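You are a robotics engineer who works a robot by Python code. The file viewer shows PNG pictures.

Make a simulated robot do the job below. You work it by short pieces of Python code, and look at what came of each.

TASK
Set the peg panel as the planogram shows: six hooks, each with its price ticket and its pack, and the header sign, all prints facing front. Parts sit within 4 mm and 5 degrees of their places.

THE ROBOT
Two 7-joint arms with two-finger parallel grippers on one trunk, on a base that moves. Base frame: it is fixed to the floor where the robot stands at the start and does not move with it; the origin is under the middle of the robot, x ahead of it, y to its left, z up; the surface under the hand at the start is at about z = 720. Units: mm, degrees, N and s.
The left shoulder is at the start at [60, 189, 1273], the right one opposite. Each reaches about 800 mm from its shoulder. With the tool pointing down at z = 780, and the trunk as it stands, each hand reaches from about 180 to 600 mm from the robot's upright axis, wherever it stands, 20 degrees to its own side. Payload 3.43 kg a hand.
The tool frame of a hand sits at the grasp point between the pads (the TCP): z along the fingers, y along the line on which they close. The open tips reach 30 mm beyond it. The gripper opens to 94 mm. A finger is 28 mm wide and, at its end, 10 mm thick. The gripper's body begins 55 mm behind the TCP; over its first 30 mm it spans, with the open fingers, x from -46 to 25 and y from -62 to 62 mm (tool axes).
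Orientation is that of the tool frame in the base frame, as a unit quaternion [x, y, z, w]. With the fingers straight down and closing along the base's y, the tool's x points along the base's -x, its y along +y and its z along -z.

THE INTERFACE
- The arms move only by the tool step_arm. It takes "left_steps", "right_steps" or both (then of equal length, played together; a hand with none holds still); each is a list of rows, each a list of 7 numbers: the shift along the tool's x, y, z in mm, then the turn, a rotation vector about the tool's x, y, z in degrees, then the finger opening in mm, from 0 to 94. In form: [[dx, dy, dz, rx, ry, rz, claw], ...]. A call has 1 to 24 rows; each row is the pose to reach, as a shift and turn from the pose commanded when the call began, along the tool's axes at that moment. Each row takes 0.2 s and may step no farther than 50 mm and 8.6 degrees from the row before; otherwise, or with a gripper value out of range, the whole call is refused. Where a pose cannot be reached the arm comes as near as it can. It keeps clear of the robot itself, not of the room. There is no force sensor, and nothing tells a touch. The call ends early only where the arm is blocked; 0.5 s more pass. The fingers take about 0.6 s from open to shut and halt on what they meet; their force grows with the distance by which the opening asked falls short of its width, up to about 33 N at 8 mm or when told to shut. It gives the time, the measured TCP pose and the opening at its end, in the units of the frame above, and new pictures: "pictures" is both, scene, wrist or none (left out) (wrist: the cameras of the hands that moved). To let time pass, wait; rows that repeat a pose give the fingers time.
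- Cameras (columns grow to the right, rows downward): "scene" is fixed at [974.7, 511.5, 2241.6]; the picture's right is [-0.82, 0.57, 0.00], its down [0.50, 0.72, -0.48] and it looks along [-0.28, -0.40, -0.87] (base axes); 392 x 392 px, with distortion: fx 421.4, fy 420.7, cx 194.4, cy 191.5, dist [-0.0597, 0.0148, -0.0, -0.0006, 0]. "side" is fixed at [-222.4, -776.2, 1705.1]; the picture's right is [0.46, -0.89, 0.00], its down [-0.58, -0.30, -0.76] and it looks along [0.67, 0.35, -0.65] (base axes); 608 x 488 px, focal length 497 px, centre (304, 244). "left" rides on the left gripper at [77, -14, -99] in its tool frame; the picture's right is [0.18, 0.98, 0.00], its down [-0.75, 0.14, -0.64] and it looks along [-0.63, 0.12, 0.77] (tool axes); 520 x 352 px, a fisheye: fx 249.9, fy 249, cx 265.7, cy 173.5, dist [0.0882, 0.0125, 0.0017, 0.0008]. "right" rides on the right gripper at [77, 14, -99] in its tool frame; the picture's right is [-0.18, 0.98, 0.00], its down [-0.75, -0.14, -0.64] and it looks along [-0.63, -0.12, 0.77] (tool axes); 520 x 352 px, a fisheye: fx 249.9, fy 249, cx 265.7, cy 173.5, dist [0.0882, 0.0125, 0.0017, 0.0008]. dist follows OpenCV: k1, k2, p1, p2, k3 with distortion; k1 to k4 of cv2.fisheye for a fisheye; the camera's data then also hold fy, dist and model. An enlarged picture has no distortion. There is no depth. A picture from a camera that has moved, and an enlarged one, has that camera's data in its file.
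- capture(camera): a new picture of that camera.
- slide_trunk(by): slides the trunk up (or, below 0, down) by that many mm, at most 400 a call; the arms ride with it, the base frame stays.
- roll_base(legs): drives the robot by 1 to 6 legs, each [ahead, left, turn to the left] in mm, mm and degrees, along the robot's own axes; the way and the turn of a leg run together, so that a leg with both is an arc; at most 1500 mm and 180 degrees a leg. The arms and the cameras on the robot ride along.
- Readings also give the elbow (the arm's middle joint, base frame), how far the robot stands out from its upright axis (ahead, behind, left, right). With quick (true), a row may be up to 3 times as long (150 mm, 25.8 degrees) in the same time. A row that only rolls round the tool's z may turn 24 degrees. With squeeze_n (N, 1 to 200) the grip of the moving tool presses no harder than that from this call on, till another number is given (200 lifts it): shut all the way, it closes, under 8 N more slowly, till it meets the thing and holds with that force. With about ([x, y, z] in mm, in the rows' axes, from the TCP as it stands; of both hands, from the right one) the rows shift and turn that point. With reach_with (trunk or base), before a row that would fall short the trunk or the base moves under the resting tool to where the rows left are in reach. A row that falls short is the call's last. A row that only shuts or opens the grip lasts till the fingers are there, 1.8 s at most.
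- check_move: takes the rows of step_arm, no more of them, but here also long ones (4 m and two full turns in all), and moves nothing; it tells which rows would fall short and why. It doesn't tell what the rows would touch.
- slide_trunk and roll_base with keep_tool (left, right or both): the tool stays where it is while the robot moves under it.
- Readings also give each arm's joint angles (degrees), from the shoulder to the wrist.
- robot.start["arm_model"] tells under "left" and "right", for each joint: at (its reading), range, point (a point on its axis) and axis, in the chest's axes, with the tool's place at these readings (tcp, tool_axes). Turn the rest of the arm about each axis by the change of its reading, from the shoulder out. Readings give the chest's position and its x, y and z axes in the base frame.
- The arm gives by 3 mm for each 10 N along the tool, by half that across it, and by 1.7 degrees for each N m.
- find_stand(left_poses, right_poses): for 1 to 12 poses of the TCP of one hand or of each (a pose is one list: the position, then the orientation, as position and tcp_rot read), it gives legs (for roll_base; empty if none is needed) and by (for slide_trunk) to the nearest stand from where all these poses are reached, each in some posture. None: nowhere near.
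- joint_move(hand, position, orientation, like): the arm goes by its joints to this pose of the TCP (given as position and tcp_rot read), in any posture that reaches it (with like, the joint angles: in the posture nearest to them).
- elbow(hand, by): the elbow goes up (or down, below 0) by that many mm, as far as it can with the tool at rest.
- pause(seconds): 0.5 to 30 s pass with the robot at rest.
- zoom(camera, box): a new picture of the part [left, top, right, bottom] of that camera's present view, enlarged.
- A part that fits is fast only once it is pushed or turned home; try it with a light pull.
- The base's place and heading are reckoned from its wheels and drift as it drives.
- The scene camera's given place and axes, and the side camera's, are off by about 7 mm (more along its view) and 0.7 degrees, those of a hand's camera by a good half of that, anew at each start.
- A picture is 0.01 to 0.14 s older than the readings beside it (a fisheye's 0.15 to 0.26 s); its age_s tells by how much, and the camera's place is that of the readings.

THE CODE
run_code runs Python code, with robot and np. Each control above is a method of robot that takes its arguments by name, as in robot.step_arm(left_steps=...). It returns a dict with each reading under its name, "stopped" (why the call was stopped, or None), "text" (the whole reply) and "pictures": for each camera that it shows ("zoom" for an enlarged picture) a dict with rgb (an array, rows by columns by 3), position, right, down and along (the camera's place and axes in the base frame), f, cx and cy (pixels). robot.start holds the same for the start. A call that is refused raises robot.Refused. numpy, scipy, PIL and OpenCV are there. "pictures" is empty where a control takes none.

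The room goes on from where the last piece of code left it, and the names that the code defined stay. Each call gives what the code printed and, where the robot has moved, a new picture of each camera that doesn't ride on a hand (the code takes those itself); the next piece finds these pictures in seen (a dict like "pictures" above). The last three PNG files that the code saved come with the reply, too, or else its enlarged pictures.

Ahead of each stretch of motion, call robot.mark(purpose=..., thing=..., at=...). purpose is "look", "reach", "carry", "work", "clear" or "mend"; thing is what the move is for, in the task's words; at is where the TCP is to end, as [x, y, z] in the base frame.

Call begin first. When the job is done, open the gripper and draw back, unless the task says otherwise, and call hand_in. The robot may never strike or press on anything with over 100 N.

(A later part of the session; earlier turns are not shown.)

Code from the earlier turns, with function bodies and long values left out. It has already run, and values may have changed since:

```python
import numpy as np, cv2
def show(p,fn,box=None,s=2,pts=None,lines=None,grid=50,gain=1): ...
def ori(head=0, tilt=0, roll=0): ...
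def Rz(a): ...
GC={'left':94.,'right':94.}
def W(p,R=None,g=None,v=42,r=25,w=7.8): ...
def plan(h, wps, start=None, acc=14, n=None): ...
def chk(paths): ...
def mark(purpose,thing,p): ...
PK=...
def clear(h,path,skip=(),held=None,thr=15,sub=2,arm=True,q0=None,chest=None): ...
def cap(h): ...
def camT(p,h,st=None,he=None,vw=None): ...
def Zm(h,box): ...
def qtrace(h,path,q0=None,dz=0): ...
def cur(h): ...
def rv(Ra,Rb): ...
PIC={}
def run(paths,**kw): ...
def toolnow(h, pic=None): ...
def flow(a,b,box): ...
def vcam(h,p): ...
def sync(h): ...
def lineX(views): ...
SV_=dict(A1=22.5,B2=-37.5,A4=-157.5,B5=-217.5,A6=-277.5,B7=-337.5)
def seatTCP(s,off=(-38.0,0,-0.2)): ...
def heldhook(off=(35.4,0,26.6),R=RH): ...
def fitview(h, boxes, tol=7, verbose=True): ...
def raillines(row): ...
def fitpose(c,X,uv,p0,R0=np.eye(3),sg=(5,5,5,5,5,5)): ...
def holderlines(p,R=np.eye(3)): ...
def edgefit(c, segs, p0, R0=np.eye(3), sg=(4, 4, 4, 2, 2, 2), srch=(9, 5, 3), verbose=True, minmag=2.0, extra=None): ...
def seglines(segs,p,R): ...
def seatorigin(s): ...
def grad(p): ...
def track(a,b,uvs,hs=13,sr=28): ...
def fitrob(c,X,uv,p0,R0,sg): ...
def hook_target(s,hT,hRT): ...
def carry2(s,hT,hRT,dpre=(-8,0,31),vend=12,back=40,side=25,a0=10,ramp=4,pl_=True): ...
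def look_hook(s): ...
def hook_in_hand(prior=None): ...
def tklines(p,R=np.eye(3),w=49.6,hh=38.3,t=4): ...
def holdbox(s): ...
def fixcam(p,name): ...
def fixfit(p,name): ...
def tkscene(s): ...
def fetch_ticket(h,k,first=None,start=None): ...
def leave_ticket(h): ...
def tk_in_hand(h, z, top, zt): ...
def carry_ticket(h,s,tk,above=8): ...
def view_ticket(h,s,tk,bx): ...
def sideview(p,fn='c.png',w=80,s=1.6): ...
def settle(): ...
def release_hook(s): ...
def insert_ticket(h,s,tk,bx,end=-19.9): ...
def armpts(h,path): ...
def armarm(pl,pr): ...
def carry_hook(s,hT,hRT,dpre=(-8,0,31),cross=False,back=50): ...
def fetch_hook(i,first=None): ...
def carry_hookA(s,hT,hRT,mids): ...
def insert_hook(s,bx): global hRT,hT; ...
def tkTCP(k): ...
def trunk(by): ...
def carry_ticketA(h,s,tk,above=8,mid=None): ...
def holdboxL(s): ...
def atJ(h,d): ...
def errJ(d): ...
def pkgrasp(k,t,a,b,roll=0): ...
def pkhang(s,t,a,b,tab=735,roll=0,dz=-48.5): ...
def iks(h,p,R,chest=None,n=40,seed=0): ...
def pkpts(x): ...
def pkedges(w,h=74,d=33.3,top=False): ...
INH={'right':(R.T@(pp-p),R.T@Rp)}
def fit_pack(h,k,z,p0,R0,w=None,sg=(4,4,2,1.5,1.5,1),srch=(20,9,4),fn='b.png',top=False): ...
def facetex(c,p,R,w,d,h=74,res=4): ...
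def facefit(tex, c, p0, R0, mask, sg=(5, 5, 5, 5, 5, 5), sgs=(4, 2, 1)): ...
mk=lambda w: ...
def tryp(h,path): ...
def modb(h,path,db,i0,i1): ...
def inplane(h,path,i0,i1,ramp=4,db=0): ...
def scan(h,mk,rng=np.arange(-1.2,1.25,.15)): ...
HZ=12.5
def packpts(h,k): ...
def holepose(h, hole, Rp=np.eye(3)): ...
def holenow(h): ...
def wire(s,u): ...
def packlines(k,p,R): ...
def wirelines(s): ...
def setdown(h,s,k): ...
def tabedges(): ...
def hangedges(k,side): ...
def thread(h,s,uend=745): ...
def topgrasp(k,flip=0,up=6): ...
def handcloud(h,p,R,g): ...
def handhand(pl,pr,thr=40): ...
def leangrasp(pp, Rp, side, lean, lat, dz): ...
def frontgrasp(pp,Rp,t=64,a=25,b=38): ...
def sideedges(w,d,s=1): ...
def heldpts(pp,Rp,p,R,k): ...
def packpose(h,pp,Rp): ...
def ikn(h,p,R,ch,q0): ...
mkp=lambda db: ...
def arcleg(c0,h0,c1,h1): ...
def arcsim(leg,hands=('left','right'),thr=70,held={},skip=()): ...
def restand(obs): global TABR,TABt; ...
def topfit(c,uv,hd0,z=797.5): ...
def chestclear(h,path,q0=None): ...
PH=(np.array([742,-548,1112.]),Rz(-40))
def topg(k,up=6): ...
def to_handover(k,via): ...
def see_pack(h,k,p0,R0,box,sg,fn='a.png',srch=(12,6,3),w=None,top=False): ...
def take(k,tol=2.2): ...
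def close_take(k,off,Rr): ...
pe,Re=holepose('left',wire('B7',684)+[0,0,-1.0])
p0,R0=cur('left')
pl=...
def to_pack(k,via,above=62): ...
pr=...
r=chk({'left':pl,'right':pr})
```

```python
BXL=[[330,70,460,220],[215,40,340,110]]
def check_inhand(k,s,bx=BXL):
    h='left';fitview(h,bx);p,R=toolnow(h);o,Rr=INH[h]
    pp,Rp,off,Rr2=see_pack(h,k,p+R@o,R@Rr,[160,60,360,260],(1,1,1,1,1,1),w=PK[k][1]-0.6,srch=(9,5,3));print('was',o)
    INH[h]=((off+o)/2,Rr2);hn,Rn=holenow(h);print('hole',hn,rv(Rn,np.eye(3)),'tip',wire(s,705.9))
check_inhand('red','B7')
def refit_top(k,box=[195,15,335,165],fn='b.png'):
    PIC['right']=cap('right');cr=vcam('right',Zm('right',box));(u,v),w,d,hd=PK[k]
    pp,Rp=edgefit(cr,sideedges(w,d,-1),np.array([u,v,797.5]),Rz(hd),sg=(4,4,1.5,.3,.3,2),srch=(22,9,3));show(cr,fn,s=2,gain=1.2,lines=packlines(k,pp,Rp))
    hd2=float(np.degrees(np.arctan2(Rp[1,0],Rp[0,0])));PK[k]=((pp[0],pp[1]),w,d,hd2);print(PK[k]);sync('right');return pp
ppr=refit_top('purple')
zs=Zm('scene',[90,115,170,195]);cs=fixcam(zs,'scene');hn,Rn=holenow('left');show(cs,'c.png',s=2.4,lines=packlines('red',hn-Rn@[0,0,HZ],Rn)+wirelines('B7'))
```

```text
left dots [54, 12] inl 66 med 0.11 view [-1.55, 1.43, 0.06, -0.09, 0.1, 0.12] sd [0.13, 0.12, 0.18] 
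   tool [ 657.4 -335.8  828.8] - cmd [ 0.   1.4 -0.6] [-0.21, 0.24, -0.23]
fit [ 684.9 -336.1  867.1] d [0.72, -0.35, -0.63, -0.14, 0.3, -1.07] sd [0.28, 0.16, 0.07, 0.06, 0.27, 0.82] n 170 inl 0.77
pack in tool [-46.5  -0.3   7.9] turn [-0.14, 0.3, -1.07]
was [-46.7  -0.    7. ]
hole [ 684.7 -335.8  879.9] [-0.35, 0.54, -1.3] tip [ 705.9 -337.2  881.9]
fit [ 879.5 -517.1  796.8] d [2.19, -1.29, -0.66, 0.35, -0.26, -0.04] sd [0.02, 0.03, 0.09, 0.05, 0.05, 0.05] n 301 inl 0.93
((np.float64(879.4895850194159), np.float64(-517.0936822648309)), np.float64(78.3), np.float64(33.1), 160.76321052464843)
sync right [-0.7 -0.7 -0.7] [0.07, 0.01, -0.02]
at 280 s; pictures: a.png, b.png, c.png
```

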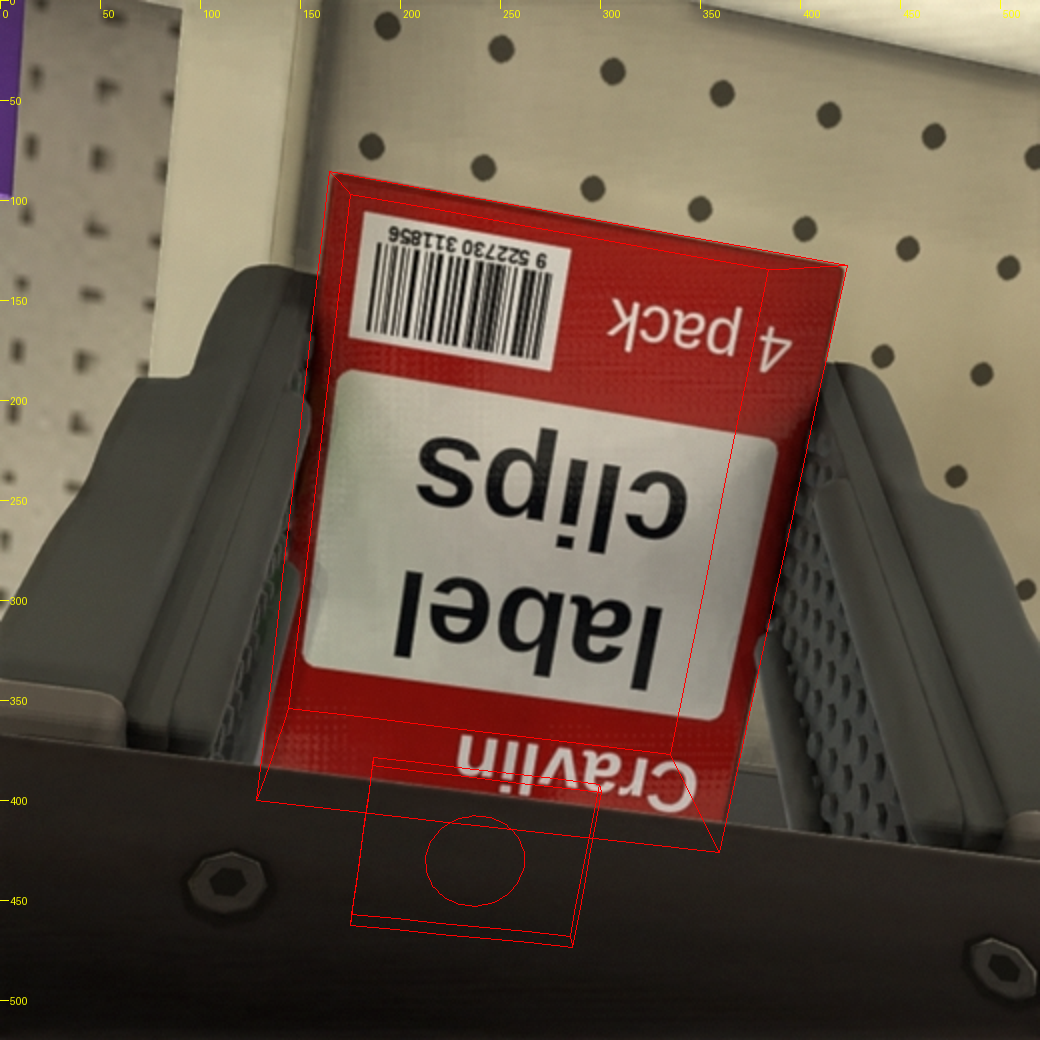

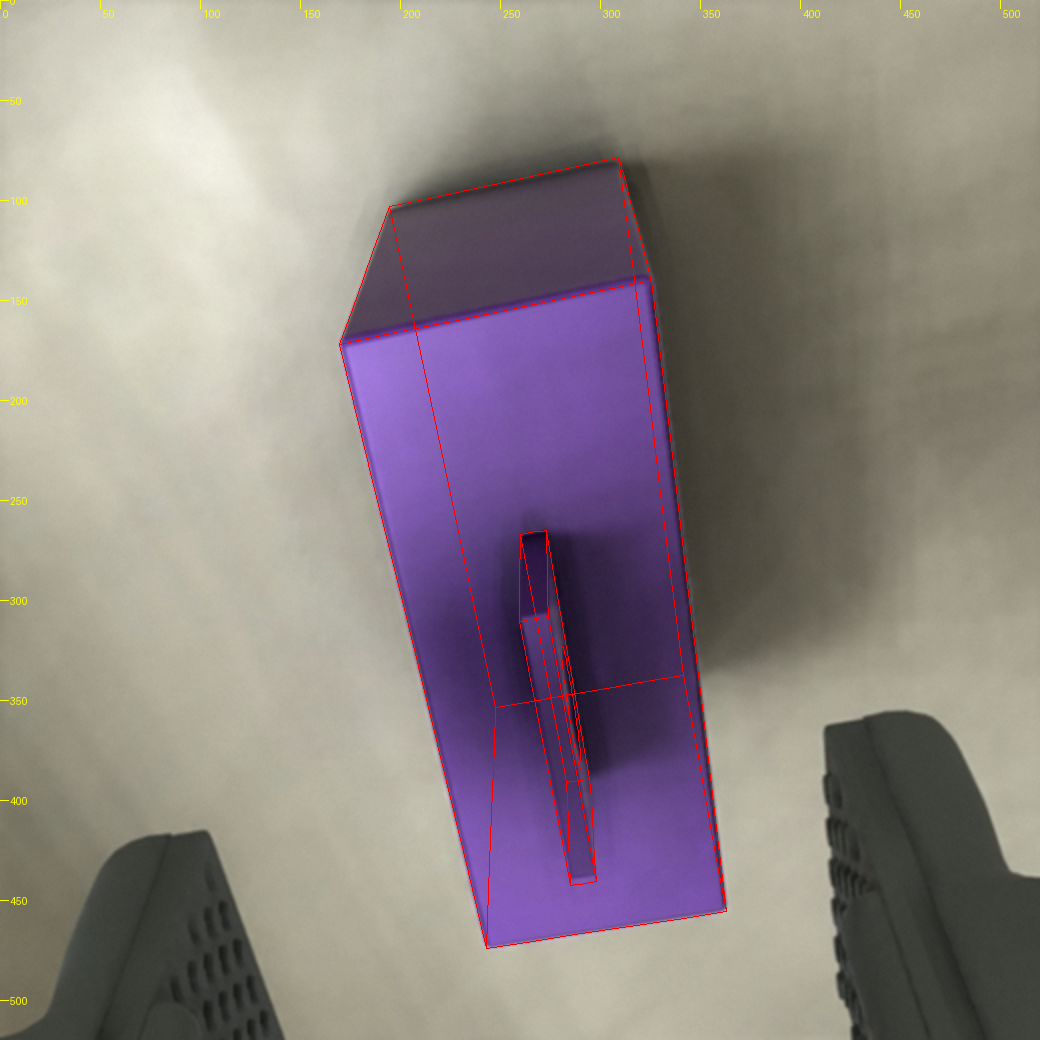

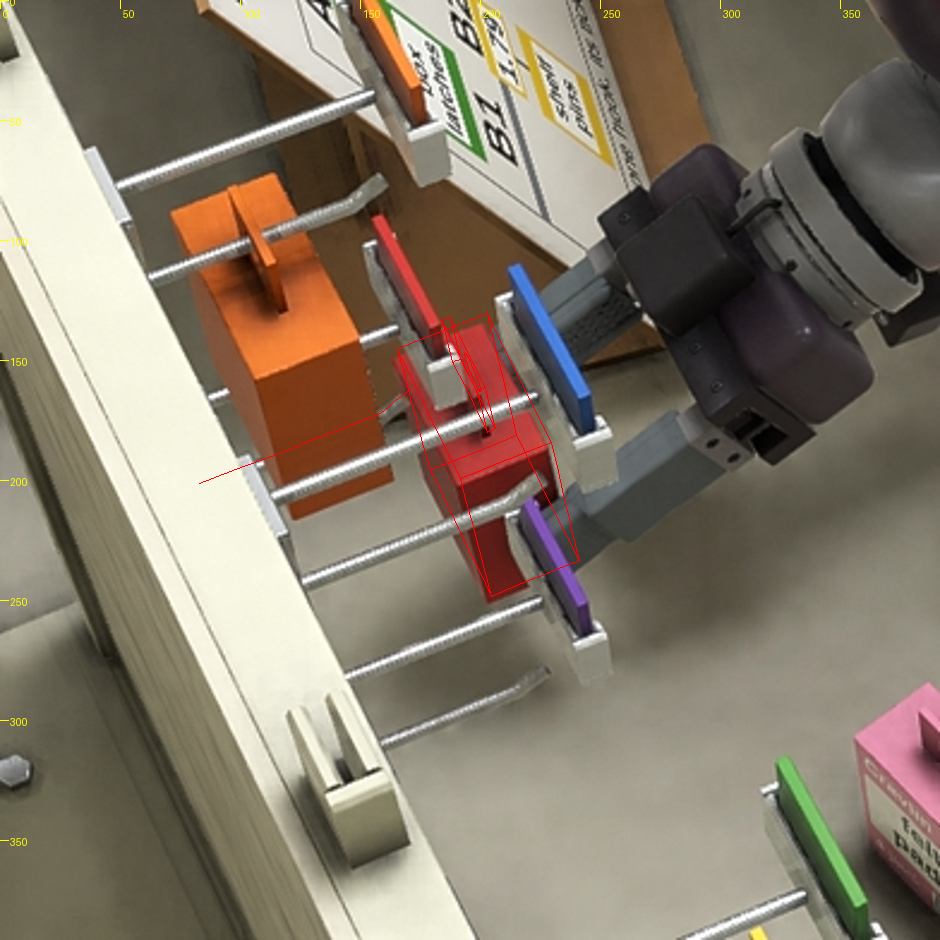

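```python
INH['left']=(INH['left'][0],ori(0,64).T)
def thread_and_descend(s,k,k2):
    pl=thread('left',s);clear('left',pl,skip=('pk_'+k,),thr=25);chestclear('left',pl);P={'left':pl}
    if k2:
        pg,Rg=topg(k2);P['right']=plan('right',[W(pg+[0,0,35],Rg,54,v=20,r=0),W(pg,Rg,52,v=12)]);clear('right',P['right'],thr=25)
    if 'every row' in chk(P)['text']: run(P);settle();return True
if thread_and_descend('B7','red','purple'):
    fitview('left',[[350,60,490,220],[215,10,360,100]]);hn,Rn=holenow('left');print('hole',hn,'vs wire',hn-wire('B7',hn[0]),rv(Rn,np.eye(3)))
    see_pack('left','red',hn-Rn@[0,0,HZ],Rn,[160,60,360,260],(1,1,1,1,2,1),w=58.2,srch=(9,5,3))
    zs=Zm('scene',[90,115,170,195]);cs=fixcam(zs,'scene');show(cs,'c.png',s=2.4,lines=packlines('red',hn-Rn@[0,0,HZ],Rn)+wirelines('B7'))
```

```text
sync left [ 0.   1.4 -0.6] [-0.21, 0.24, -0.23]
left clear: {('body', 'hkB7'): (16.9, 8), ('body', 'tkB7'): (21.6, 8)} | ik err 0.0 q [-23.0, 79.0, 64.0, 44.0, 5.0, -70.0, 1.0]
left to chest [45, 46, 48, 50, 51, 53, 56, 58, 59]
right clear: {('fing', 'pk_purple'): (6.9, 5)} | ik err 0.0 q [-2.0, 95.0, 14.0, 35.0, -0.0, 36.0, 129.0]
check: 9 rows; every row is in reach
["left joints allow a turn about the tool's z of: [170.0, -170.0]", "right joints allow a turn about the tool's z of: [40.0, -300.0]"]
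left cmd [ 717.9 -337.   824.2] | read [-0.1 -1.  -0.2] [0.19, -0.03, 0.06] | cam [ 0.5 -1.3  0.3] [0.28, -0.03, 0.14] | grip 58.0 q [-23, 79, 63, 44, 5, -70, 0]
right cmd [ 879.5 -517.1  803.5] | read [0.9 0.3 1.8] [-0.27, 0.28, -0.1] | cam [ 0.1 -1.2  0.6] [-0.19, 0.23, 0.02] | grip 51.9 q [-2, 94, 13, 35, 0, 37, 129]
t 282.2 chest [ 307.1 -516.4 1302. ]
left dots [49, 11] inl 60 med 0.13 view [-1.15, 0.34, -0.41, -0.15, 0.02, 0.07] sd [0.11, 0.08, 0.14] 
   tool [ 717.3 -337.8  824. ] - cmd [-0.6 -0.8 -0.2] [0.12, -0.02, 0.21]
hole [ 744.4 -338.   875.1] vs wire [ 0.  -0.8 -1.7] [0.12, -0.02, 0.21]
fit [ 744.3 -338.2  862.4] d [-0.07, -0.17, -0.21, -0.01, 0.03, -0.88] sd [0.27, 0.16, 0.07, 0.06, 0.27, 0.8] n 170 inl 0.8
pack in tool [-46.4  -0.3   7.4] turn [-0.01, 0.03, -0.88]
at 283 s; pictures: scene, side, a.png, c.png
```

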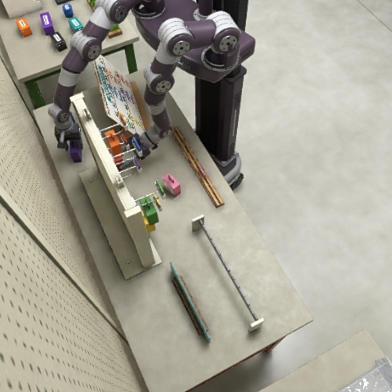

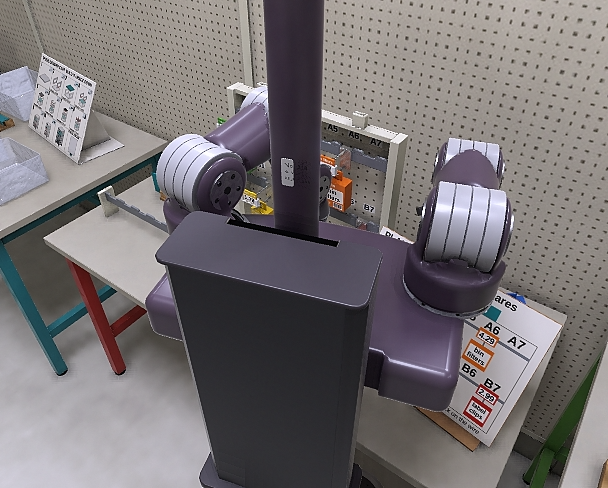

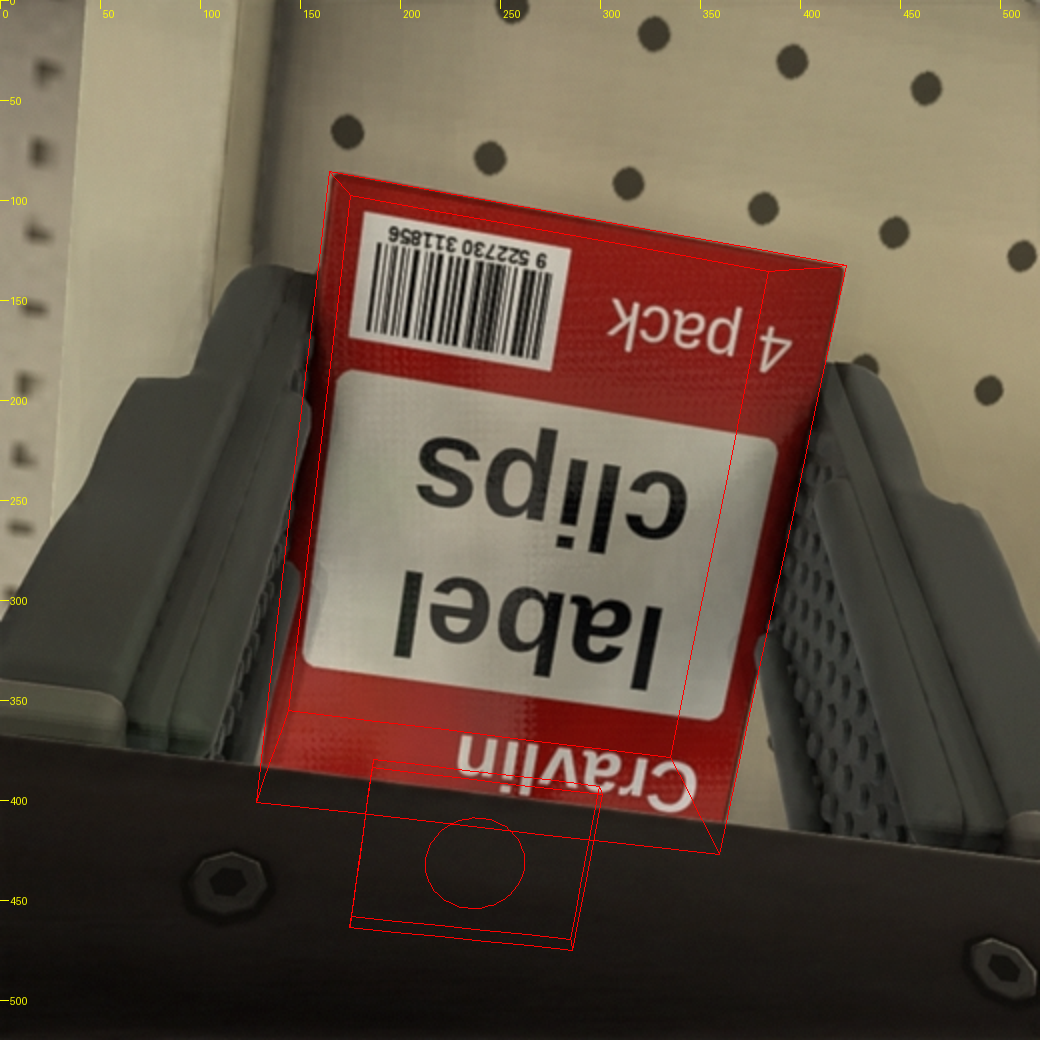

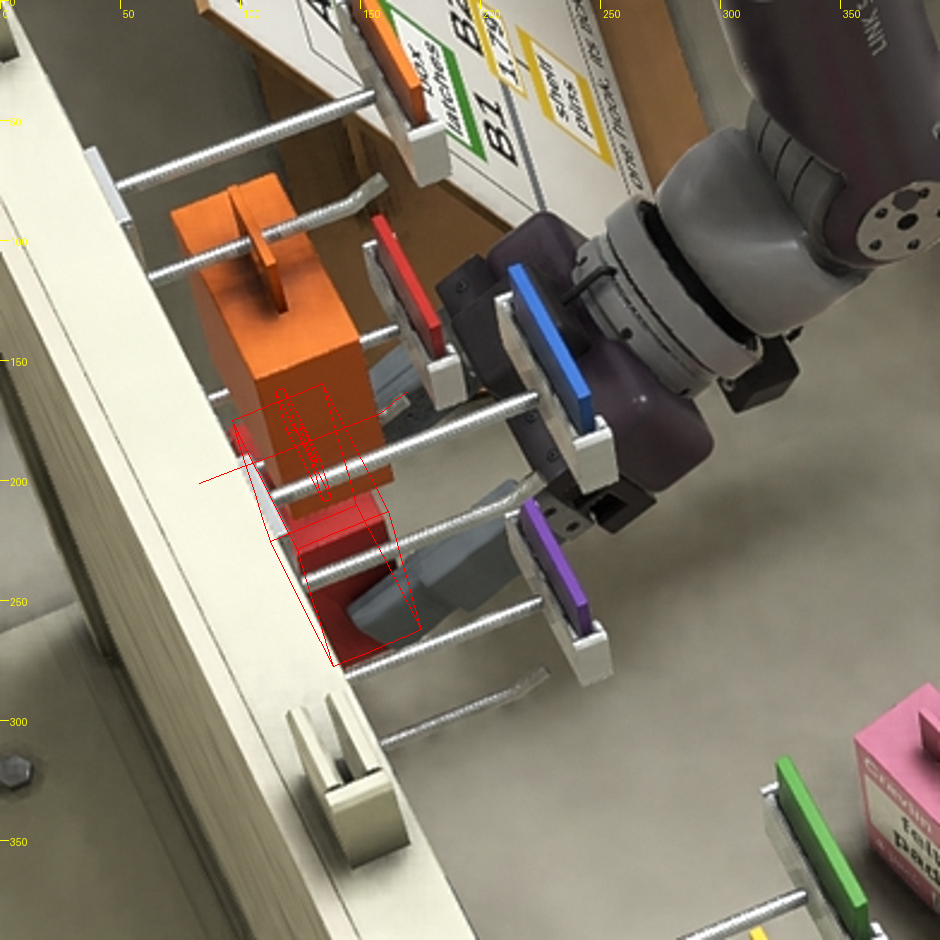

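```python
def grip_top(k):
    PIC['right']=cap('right');cr=vcam('right',Zm('right',[180,10,360,190]));(u,v),w,d,hd=PK[k];pg,Rg=topg(k)
    pp,Rp=edgefit(cr,sideedges(w,d,-1),np.array([u,v,797.5]),Rz(hd),sg=(4,4,3,.5,.5,2),srch=(22,9,3));p,R=toolnow('right');off=R.T@(pp-p);print('in tool',off)
    show(cr,'b.png',s=1.5,gain=1.2,lines=packlines(k,pp,Rp));INH['right']=(np.array([off[0],0,off[2]]),Rg.T@Rz(hd));sync('right');return abs(off[1])<4
okr=grip_top('purple')
setdown('left','B7','red')
if okr: mark('reach','purple pack',cur('right')[0]);run({'right':[(*cur('right'),20.)]},squeeze_n=15)
PIC['left']=cap('left');show(camT(PIC['left'],'left'),'a.png',s=2,gain=1.2,lines=packlines('red',wire('B7',744.4)+[0,0,-17.5],np.eye(3)))
def left_back(s,go):
    p0,R0=cur('left');v=SV_[s]
    pLg,RLg=frontgrasp(*PH,64,25.5,39);preL=pLg-PH[1][:,0]*60+[0,0,3]
    return plan('left',[W(p0+[-62,0,0],R0,v=26,r=15),W([626,v*.6-332*.4,900],ori(0,50),v=34,r=35),W([626,-330,1035],ori(-8,44),go,v=38,r=45),W(preL,RLg,go,v=34)])
pl=left_back('B7',94)
pr=to_handover('purple',[W([885,-548,1020],ori(-82,0),v=44,r=40,w=8.4),W([820,-575,1110],ori(-15,0),r=40,w=8.4)])
print(len(pl),len(pr));clear('left',pl,thr=40);clear('right',pr[2:],skip=('pk_purple',),held=packpts('right','purple'),thr=45);chestclear('left',pl);handhand(pl,pr,80);armarm(pl,pr);chk({'left':pl,'right':pr})
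```

```text
fit [ 879.6 -517.8  796.4] d [0.11, -0.7, -1.08, 0.01, 0.08, -0.14] sd [0.02, 0.02, 0.08, 0.05, 0.05, 0.04] n 253 inl 1.0
in tool [ 0.8 -0.1  7.5]
sync right [-0.  -1.5  0.5] [-0.19, 0.24, 0.02]
sync left [-0.6 -0.8 -0.2] [0.12, -0.02, 0.21]
left cmd [ 717.3 -337.   820.8] | read [ 0.5 -1.4 -1.3] [0.23, -0.12, 0.22] | cam [ 1.5 -0.8 -0.1] [0.25, -0.08, 0.25] | grip 58.0 q [-23, 80, 63, 43, 5, -70, 0]
t 283.2 chest [ 307.  -516.5 1302.1]
left cmd [ 717.3 -337.   820.8] | read [ 0.4 -0.9 -1.3] [0.22, -0.03, 0.22] | cam [1.3 0.2 1. ] [0.31, -0.06, 0.19] | grip 78.2 q [-23, 80, 63, 43, 5, -70, 0]
t 283.8 chest [ 307.  -516.5 1302. ]
right cmd [ 879.5 -518.5  804. ] | read [0.7 1.7 1.4] [0.05, -0.3, -0.12] | cam [1.1 1.6 0.9] [0.17, -0.19, -0.03] | grip 32.9 q [-2, 94, 14, 35, 0, 36, 129]
t 285.3 chest [ 307.  -516.5 1302.1]
16 25
left clear: {('body', 'plano'): (26.9, 1), ('body', 'hkB7'): (25.2, 0), ('body', 'tkB7'): (28.7, 0), ('fing', 'pk_red'): (9.8, 0), ('fing', 'plano'): (20.4, 2), ('fing', 'hkB7'): (33.5, 5.5), ('fing', 'tkB7'): (37.0, 5.5)} | ik err 0.0 q [-31.0, 15.0, 69.0, 96.0, -26.0, -64.0, -0.0]
right clear: {('cam', 'panel'): (42.4, 6.5)} | ik err 0.0 q [-4.0, 13.0, 34.0, 101.0, -0.0, 31.0, -28.0]
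left to chest [56, 50, 43, 47, 44, 33, 27, 29, 35, 37, 38, 40, 44, 50, 56, 58]
left-right hands {('fing', 'fing'): (47.8, 24), ('body', 'body'): (74.5, 24)}
arm to arm (axes) [243, 265, 286, 301, 303, 305, 311, 306, 282, 256, 228, 203, 182, 167, 161, 161, 153, 144, 135, 126, 118, 109, 102, 98, 96]
check: 25 rows; every row is in reach
at 285 s; pictures: scene, side, b.png, a.png
```

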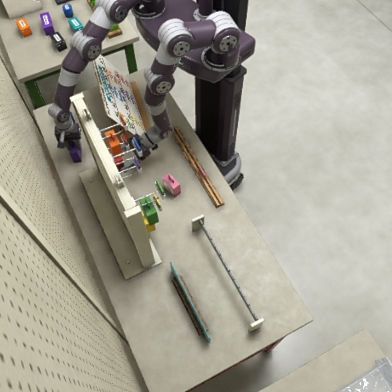

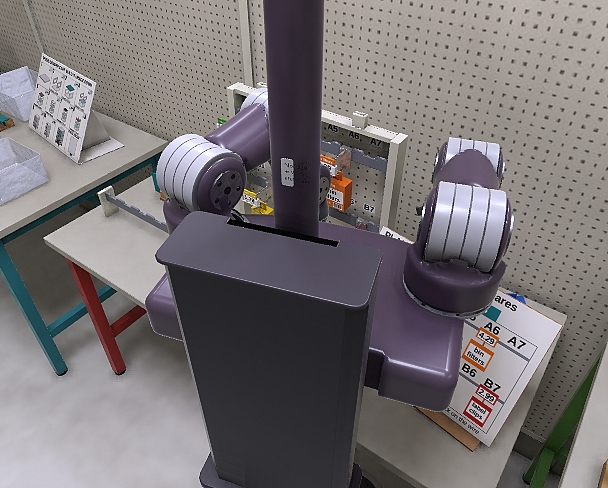

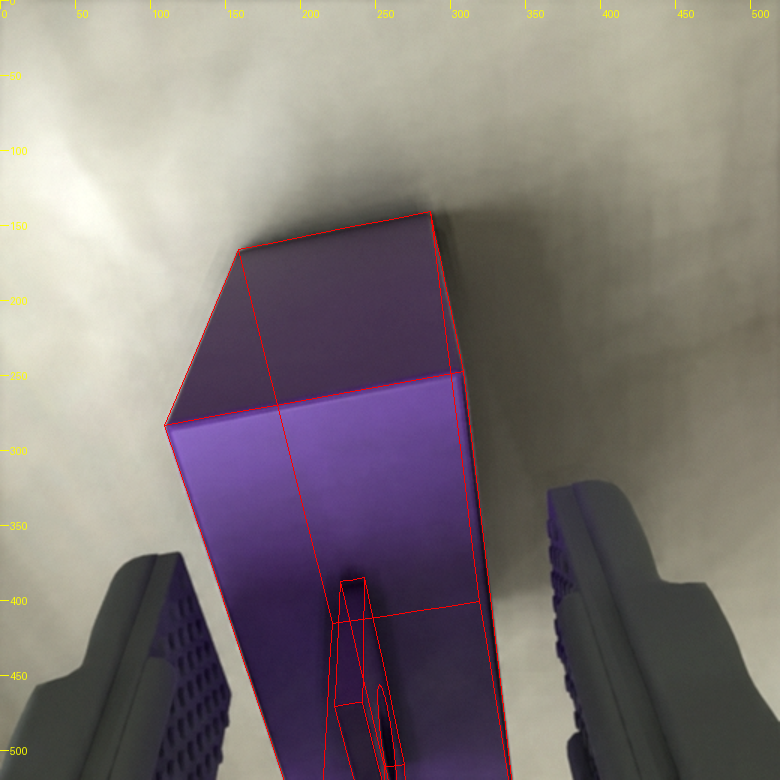

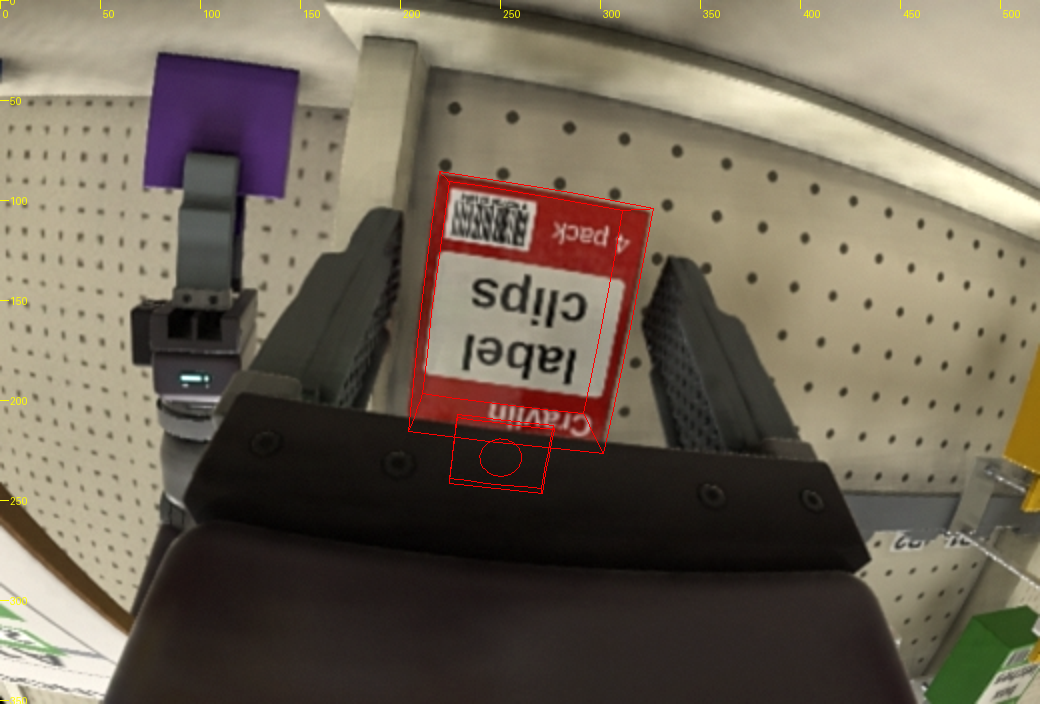

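```python
def to_handover(k,via):
    p0,R0=cur('right');pe,Re=packpose('right',*PH)
    return plan('right',[W(p0+[0,0,55],R0,v=28,r=25)]+via+[W(pe,Re,v=26,w=8.4)])
pr=to_handover('purple',[W([885,-548,1020],ori(-74,0),v=44,r=40,w=8.4),W([820,-575,1110],ori(-15,0),r=40,w=8.4)])
print(len(pr));clear('right',pr[2:],skip=('pk_purple',),held=packpts('right','purple'),thr=45);r=chk({'left':pl,'right':pr})
if len(pr)<=24 and 'every row' in r['text']:
    mark('carry','purple pack to the left hand (left hand draws back from B7)',pr[-1][0])
    if run({'left':pl,'right':pr}):
        settle();PIC['left']=cap('left');show(camT(PIC['left'],'left'),'b.png',s=2,gain=1.2,lines=packlines('purple',*PH))
```

```text
24
right clear: {('cam', 'panel'): (41.6, 6)} | ik err 0.0 q [-4.0, 13.0, 35.0, 101.0, -0.0, 31.0, -28.0]
check: 24 rows; every row is in reach
["left joints allow a turn about the tool's z of: [180.0, -170.0]", "right joints allow a turn about the tool's z of: [200.0, -140.0]"]
left cmd [ 676.5 -493.  1076. ] | read [ 0.4 -0.4  0.4] [0.27, -0.12, 0.16] | cam [-0.2  0.3  0.6] [0.3, -0.14, 0.12] | grip 91.9 q [-32, 16, 68, 96, -26, -65, 0]
right cmd [ 742.5 -547.4 1119.5] | read [-0.9  2.2  0.9] [0.23, -0.04, -0.38] | cam [-1.3  2.6 -0.4] [0.32, -0.17, -0.25] | grip 32.7 q [-5, 14, 34, 102, 0, 31, -27]
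t 290.4 chest [ 304.9 -517.2 1301.5]
at 291 s; pictures: scene, side, b.png
```

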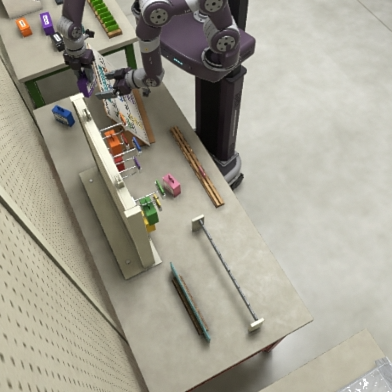

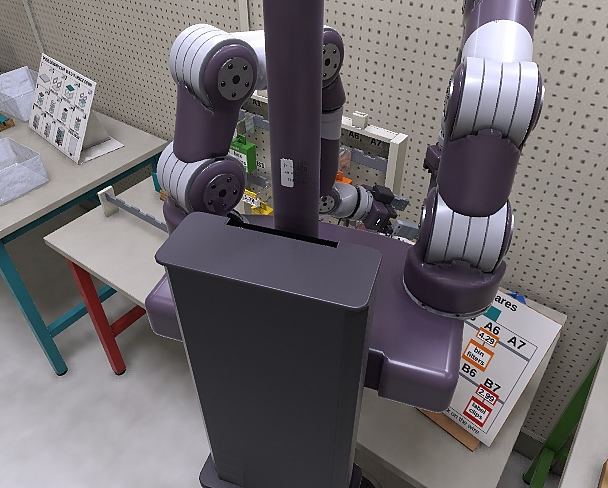

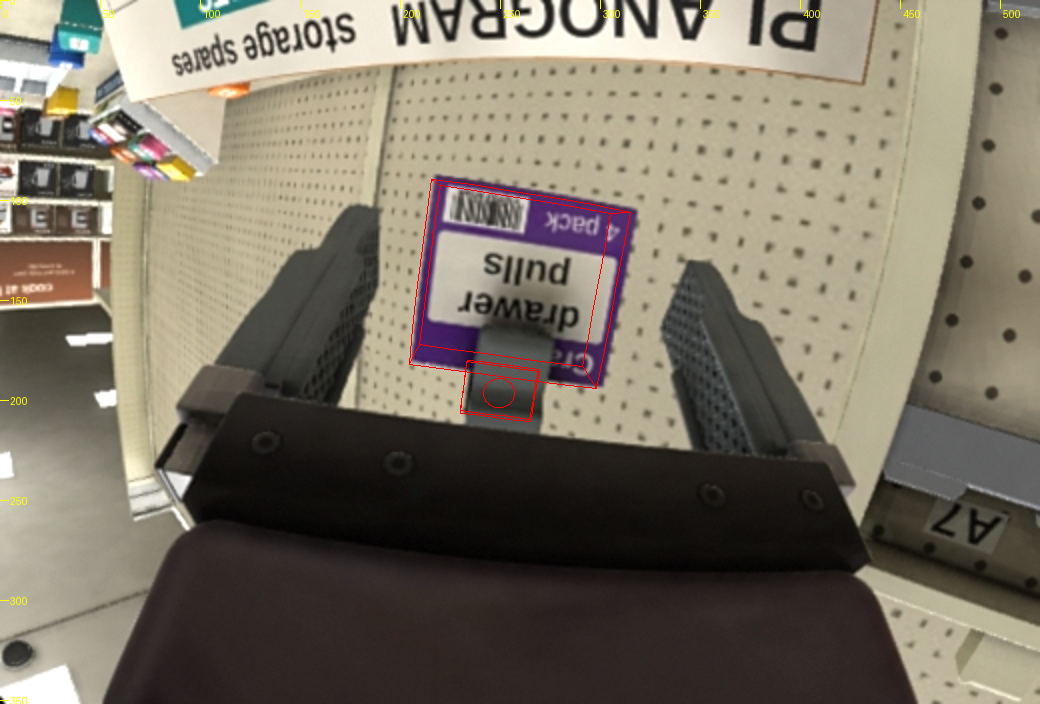

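```python
print(take('purple'))
```

```text
fit [ 746.8 -551.8 1109.9] d [4.8, -3.84, -2.09, -0.19, -0.53, -0.53] sd [0.34, 0.2, 0.1, 0.3, 0.33, 0.73] n 167 inl 0.98
pack in tool [-70.3   0.1  68. ] turn [-0.19, -0.53, -0.53]
sync left [-0.2  0.2  0.6] [0.3, -0.14, 0.12]
left-right hands {('body', 'fing'): (9.0, 4)}
check: 5 rows; every row is in reach
left cmd [ 727.8 -535.4 1070.7] | read [ 1.  -2.2 -0.9] [-0.28, 0.43, 0.03] | cam [-0.9 -1.8 -0.2] [-0.34, 0.23, -0.09] | grip 91.9 q [-37, 24, 62, 85, -23, -57, 4]
t 292.4 chest [ 305.3 -517.3 1301.6]
fit [ 744.3 -551.4 1109.9] d [-1.39, 1.8, 0.33, 0.5, 0.0, 0.13] sd [0.25, 0.15, 0.07, 0.19, 0.19, 0.76] n 166 inl 0.99
pack in tool [-45.6   0.5   3.7] turn [0.5, 0.0, 0.13]
left cmd [ 727.8 -535.4 1070.7] | read [-0.  -1.  -1.3] [-0.56, 0.19, -0.11] | cam [ 0.1  0.4 -0.5] [-0.48, 0.19, -0.09] | grip 83.5 q [-36, 25, 62, 85, -24, -58, 4]
t 293.8 chest [ 305.2 -517.5 1301.6]
None
at 294 s; pictures: scene, side, a.png
```

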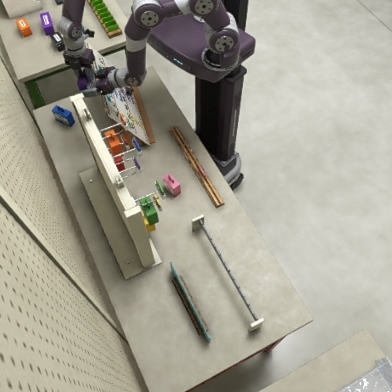

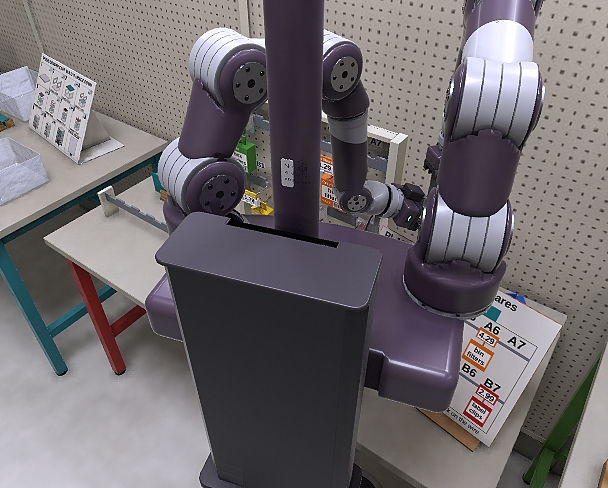

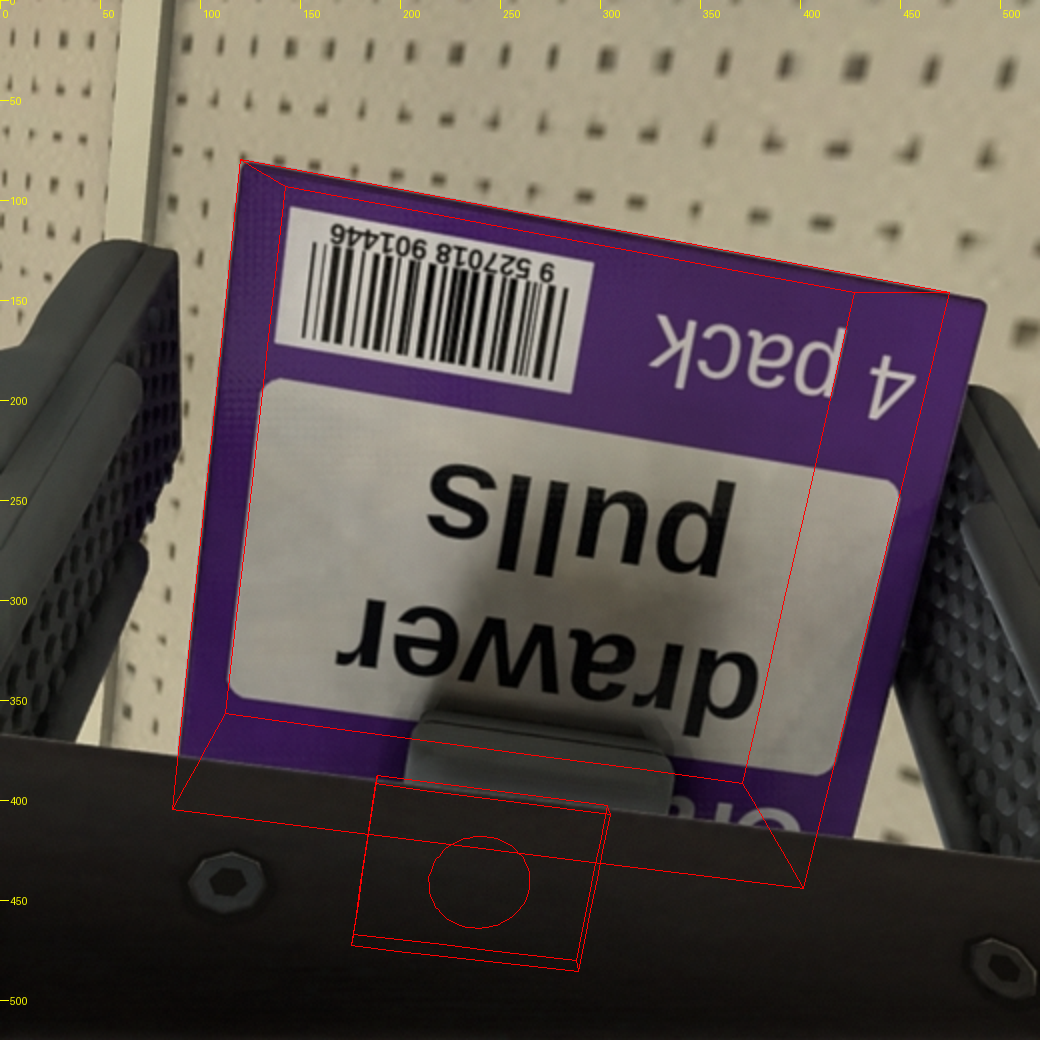

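```python
settle();PIC['left']=cap('left');c=vcam('left',Zm('left',[160,60,370,270]));show(c,'b.png',s=2,gain=1.5)
p,R=toolnow('left');o,Rr=INH['left']
pp,Rp,off,Rr2=see_pack('left','purple',p+R@(o+[2.5,0.5,-6]),R@ori(0,64).T,[160,60,370,270],(2,2,1.5,1,1,1),srch=(7,4,3),w=77.9)
```

```text
fit [ 739.8 -545.1 1111.3] d [-0.95, -0.09, 1.13, 0.45, -0.15, 1.7] sd [0.18, 0.1, 0.05, 0.13, 0.17, 0.82] n 180 inl 0.83
pack in tool [-43.8  -0.2  -3.4] turn [0.45, -0.15, 1.7]
at 294 s; pictures: scene, side, b.png, a.png
```

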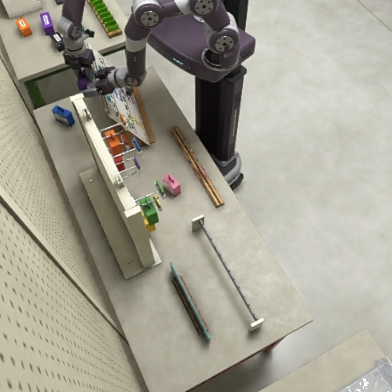

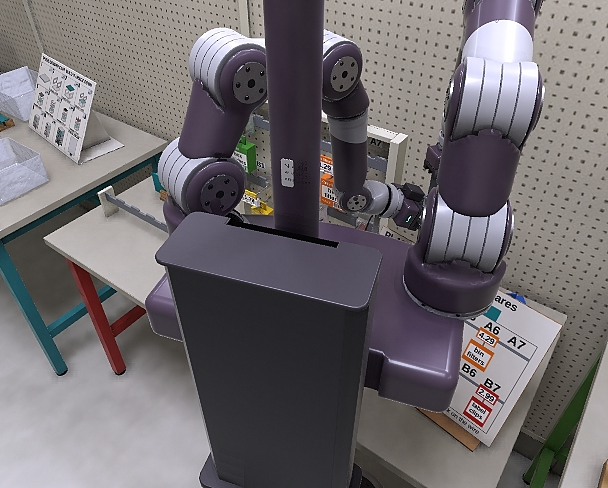

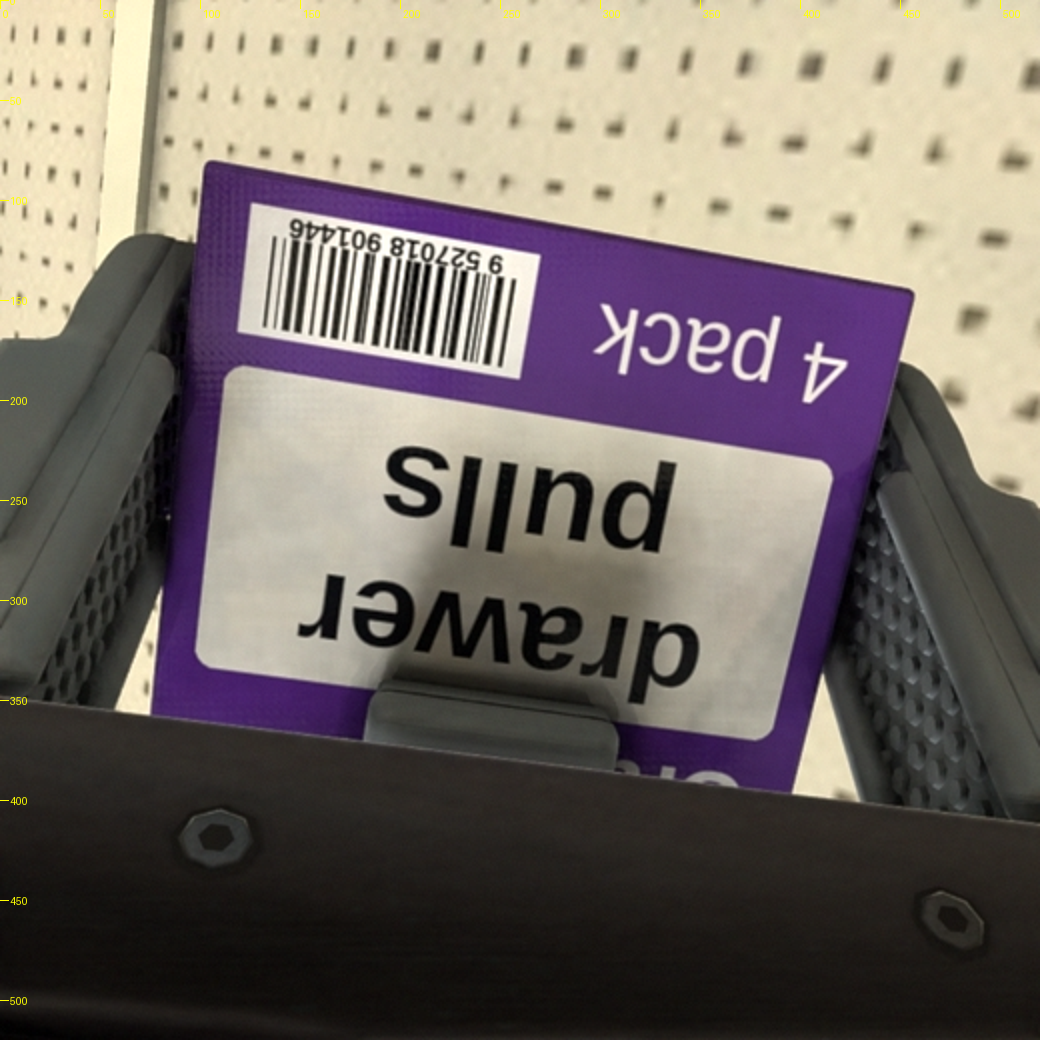

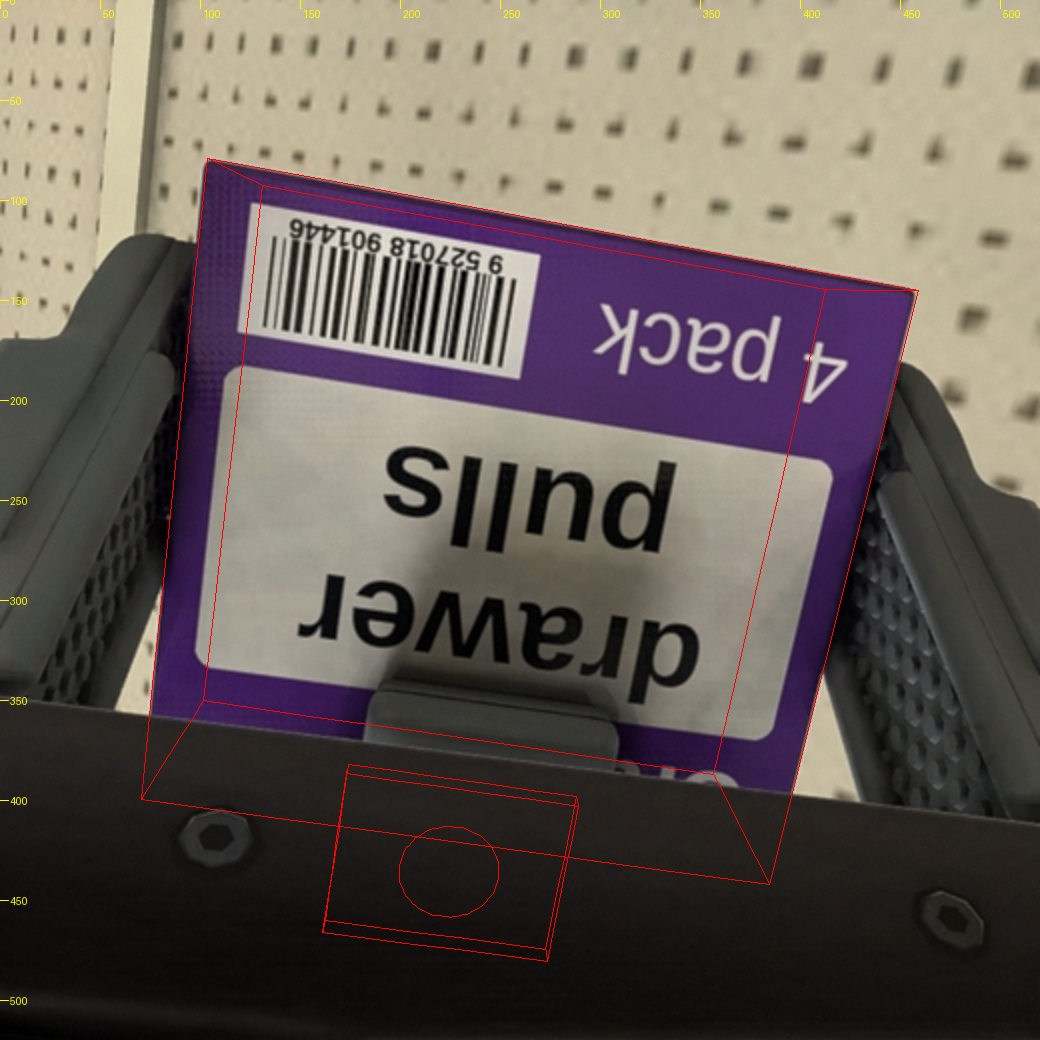

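```python
INH['left']=(off*[1,0,1],ori(0,64).T);sync('left')
handhand([(*cur('left'),84.)],[(*cur('right'),46.)],30)
run({'right':[(*cur('right'),46.)]})
def to_pack(k,via,above=62,g0=46):
    p0,R0=cur('right');pg,Rg=topg(k)
    return plan('right',[W(p0+[0,0,57],R0,g0,v=30,r=12)]+via+[W(pg+[0,0,above],Rg,54,w=8.)])
pr=to_pack('blue',[W([820,-640,1130],ori(0,0),54,r=50,w=8.),W([862,-712,1000],ori(-42,0),56,r=40,w=8.)],above=72)
pe,Re=holepose('left',wire('B5',684)+[0,0,-1.0]);p0,R0=cur('left')
pl=[(p0,R0,GC['left'])]*3+plan('left',[W([668,-440,1082],ori(-28,55),v=30,r=40),W([626,-310,1035],ori(-8,45),v=36,r=45),W([624,-230,905],ori(0,54),v=38,r=40),W(pe+[-32,0,2],Re,v=28,r=20),W(pe,Re,v=18)])
print(len(pl),len(pr));clear('left',pl,skip=('pk_purple',),held=packpts('left','purple'),thr=40);clear('right',pr,skip=('pk_purple',),thr=45);chestclear('left',pl);handhand(pl[2:],pr[2:],60);r=chk({'left':pl,'right':pr})
if max(len(pl),len(pr))<=24 and 'every row' in r['text']:
    mark('carry','purple pack to the wire of B5 (right hand goes for the blue pack)',holepose('left',wire('B5',742))[0])
    if run({'left':pl,'right':pr}):
        settle();PIC['right']=cap('right');PIC['left']=cap('left')
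        show(camT(PIC['left'],'left'),'a.png',s=2,gain=1.2);show(camT(PIC['right'],'right'),'b.png',s=2,gain=1.2,lines=packlines('blue',np.array([*PK['blue'][0],797.5]),Rz(PK['blue'][3])))
```

```text
sync left [ 0.1  0.5 -0.5] [-0.5, 0.21, -0.1]
left-right hands {('body', 'fing'): (11.2, 0), ('fing', 'fing'): (27.7, 0)}
right cmd [ 742.5 -547.4 1119.5] | read [0.2 2.6 0.2] [-0.17, -0.26, -0.27] | cam [-0.6  0.9 -1.5] [-0.16, -0.36, -0.34] | grip 45.9 q [-5, 14, 34, 101, -1, 31, -26]
t 294.8 chest [ 305.1 -517.3 1301.5]
22 19
left clear: {('held', 'hkA6'): (24.8, 10), ('held', 'tkA6'): (28.4, 10), ('fing', 'tkB5'): (33.6, 14), ('held', 'hkB5'): (6.9, 21), ('held', 'tkB5'): (21.1, 21), ('fing', 'hkB5'): (31.7, 14.5), ('fing', 'tkB7'): (39.2, 13.5), ('held', 'tkB7'): (38.6, 14), ('fing', 'hkB7'): (37.1, 14), ('held', 'hkB7'): (38.7, 14), ('held', 'pk_pink'): (23.1, 18), ('fing', 'pk_pink'): (15.6, 19), ('body', 'pk_pink'): (9.6, 19.5), ('cam', 'pk_pink'): (25.9, 21)} | ik err 0.0 q [11.0, 76.0, 68.0, 45.0, -27.0, -73.0, -5.0]
right clear: {('fing', 'pk_blue'): (35.0, 18)} | ik err 0.0 q [23.0, 68.0, 28.0, 58.0, -0.0, 26.0, 50.0]
left to chest [89, 89, 89, 86, 78, 69, 59, 53, 48, 46, 46, 48, 50, 52, 59, 73, 84, 93, 85, 84, 86, 88]
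left-right hands {('body', 'fing'): (20.8, 0), ('fing', 'fing'): (50.6, 0)}
check: 22 rows; every row is in reach
["left joints allow a turn about the tool's z of: [170.0, -180.0]", "right joints allow a turn about the tool's z of: [120.0, -220.0]"]
left cmd [ 667.9 -217.2  827.5] | read [ 3.1 -2.8 -1.4] [0.37, -0.02, -0.23] | cam [ 0.6 -0.4  1.5] [0.33, 0.1, -0.23] | grip 82.4 q [11, 77, 67, 46, -27, -73, -5]
right cmd [ 866.5 -719.5  875.5] | read [0.3 1.4 0.9] [0.09, -0.2, 0.06] | cam [-0.1  1.1  1. ] [0.09, -0.29, 0.18] | grip 54.4 q [23, 67, 29, 59, 0, 25, 50]
t 299.7 chest [ 307.  -516.8 1303.3]
at 300 s; pictures: scene, side, a.png, b.png
```

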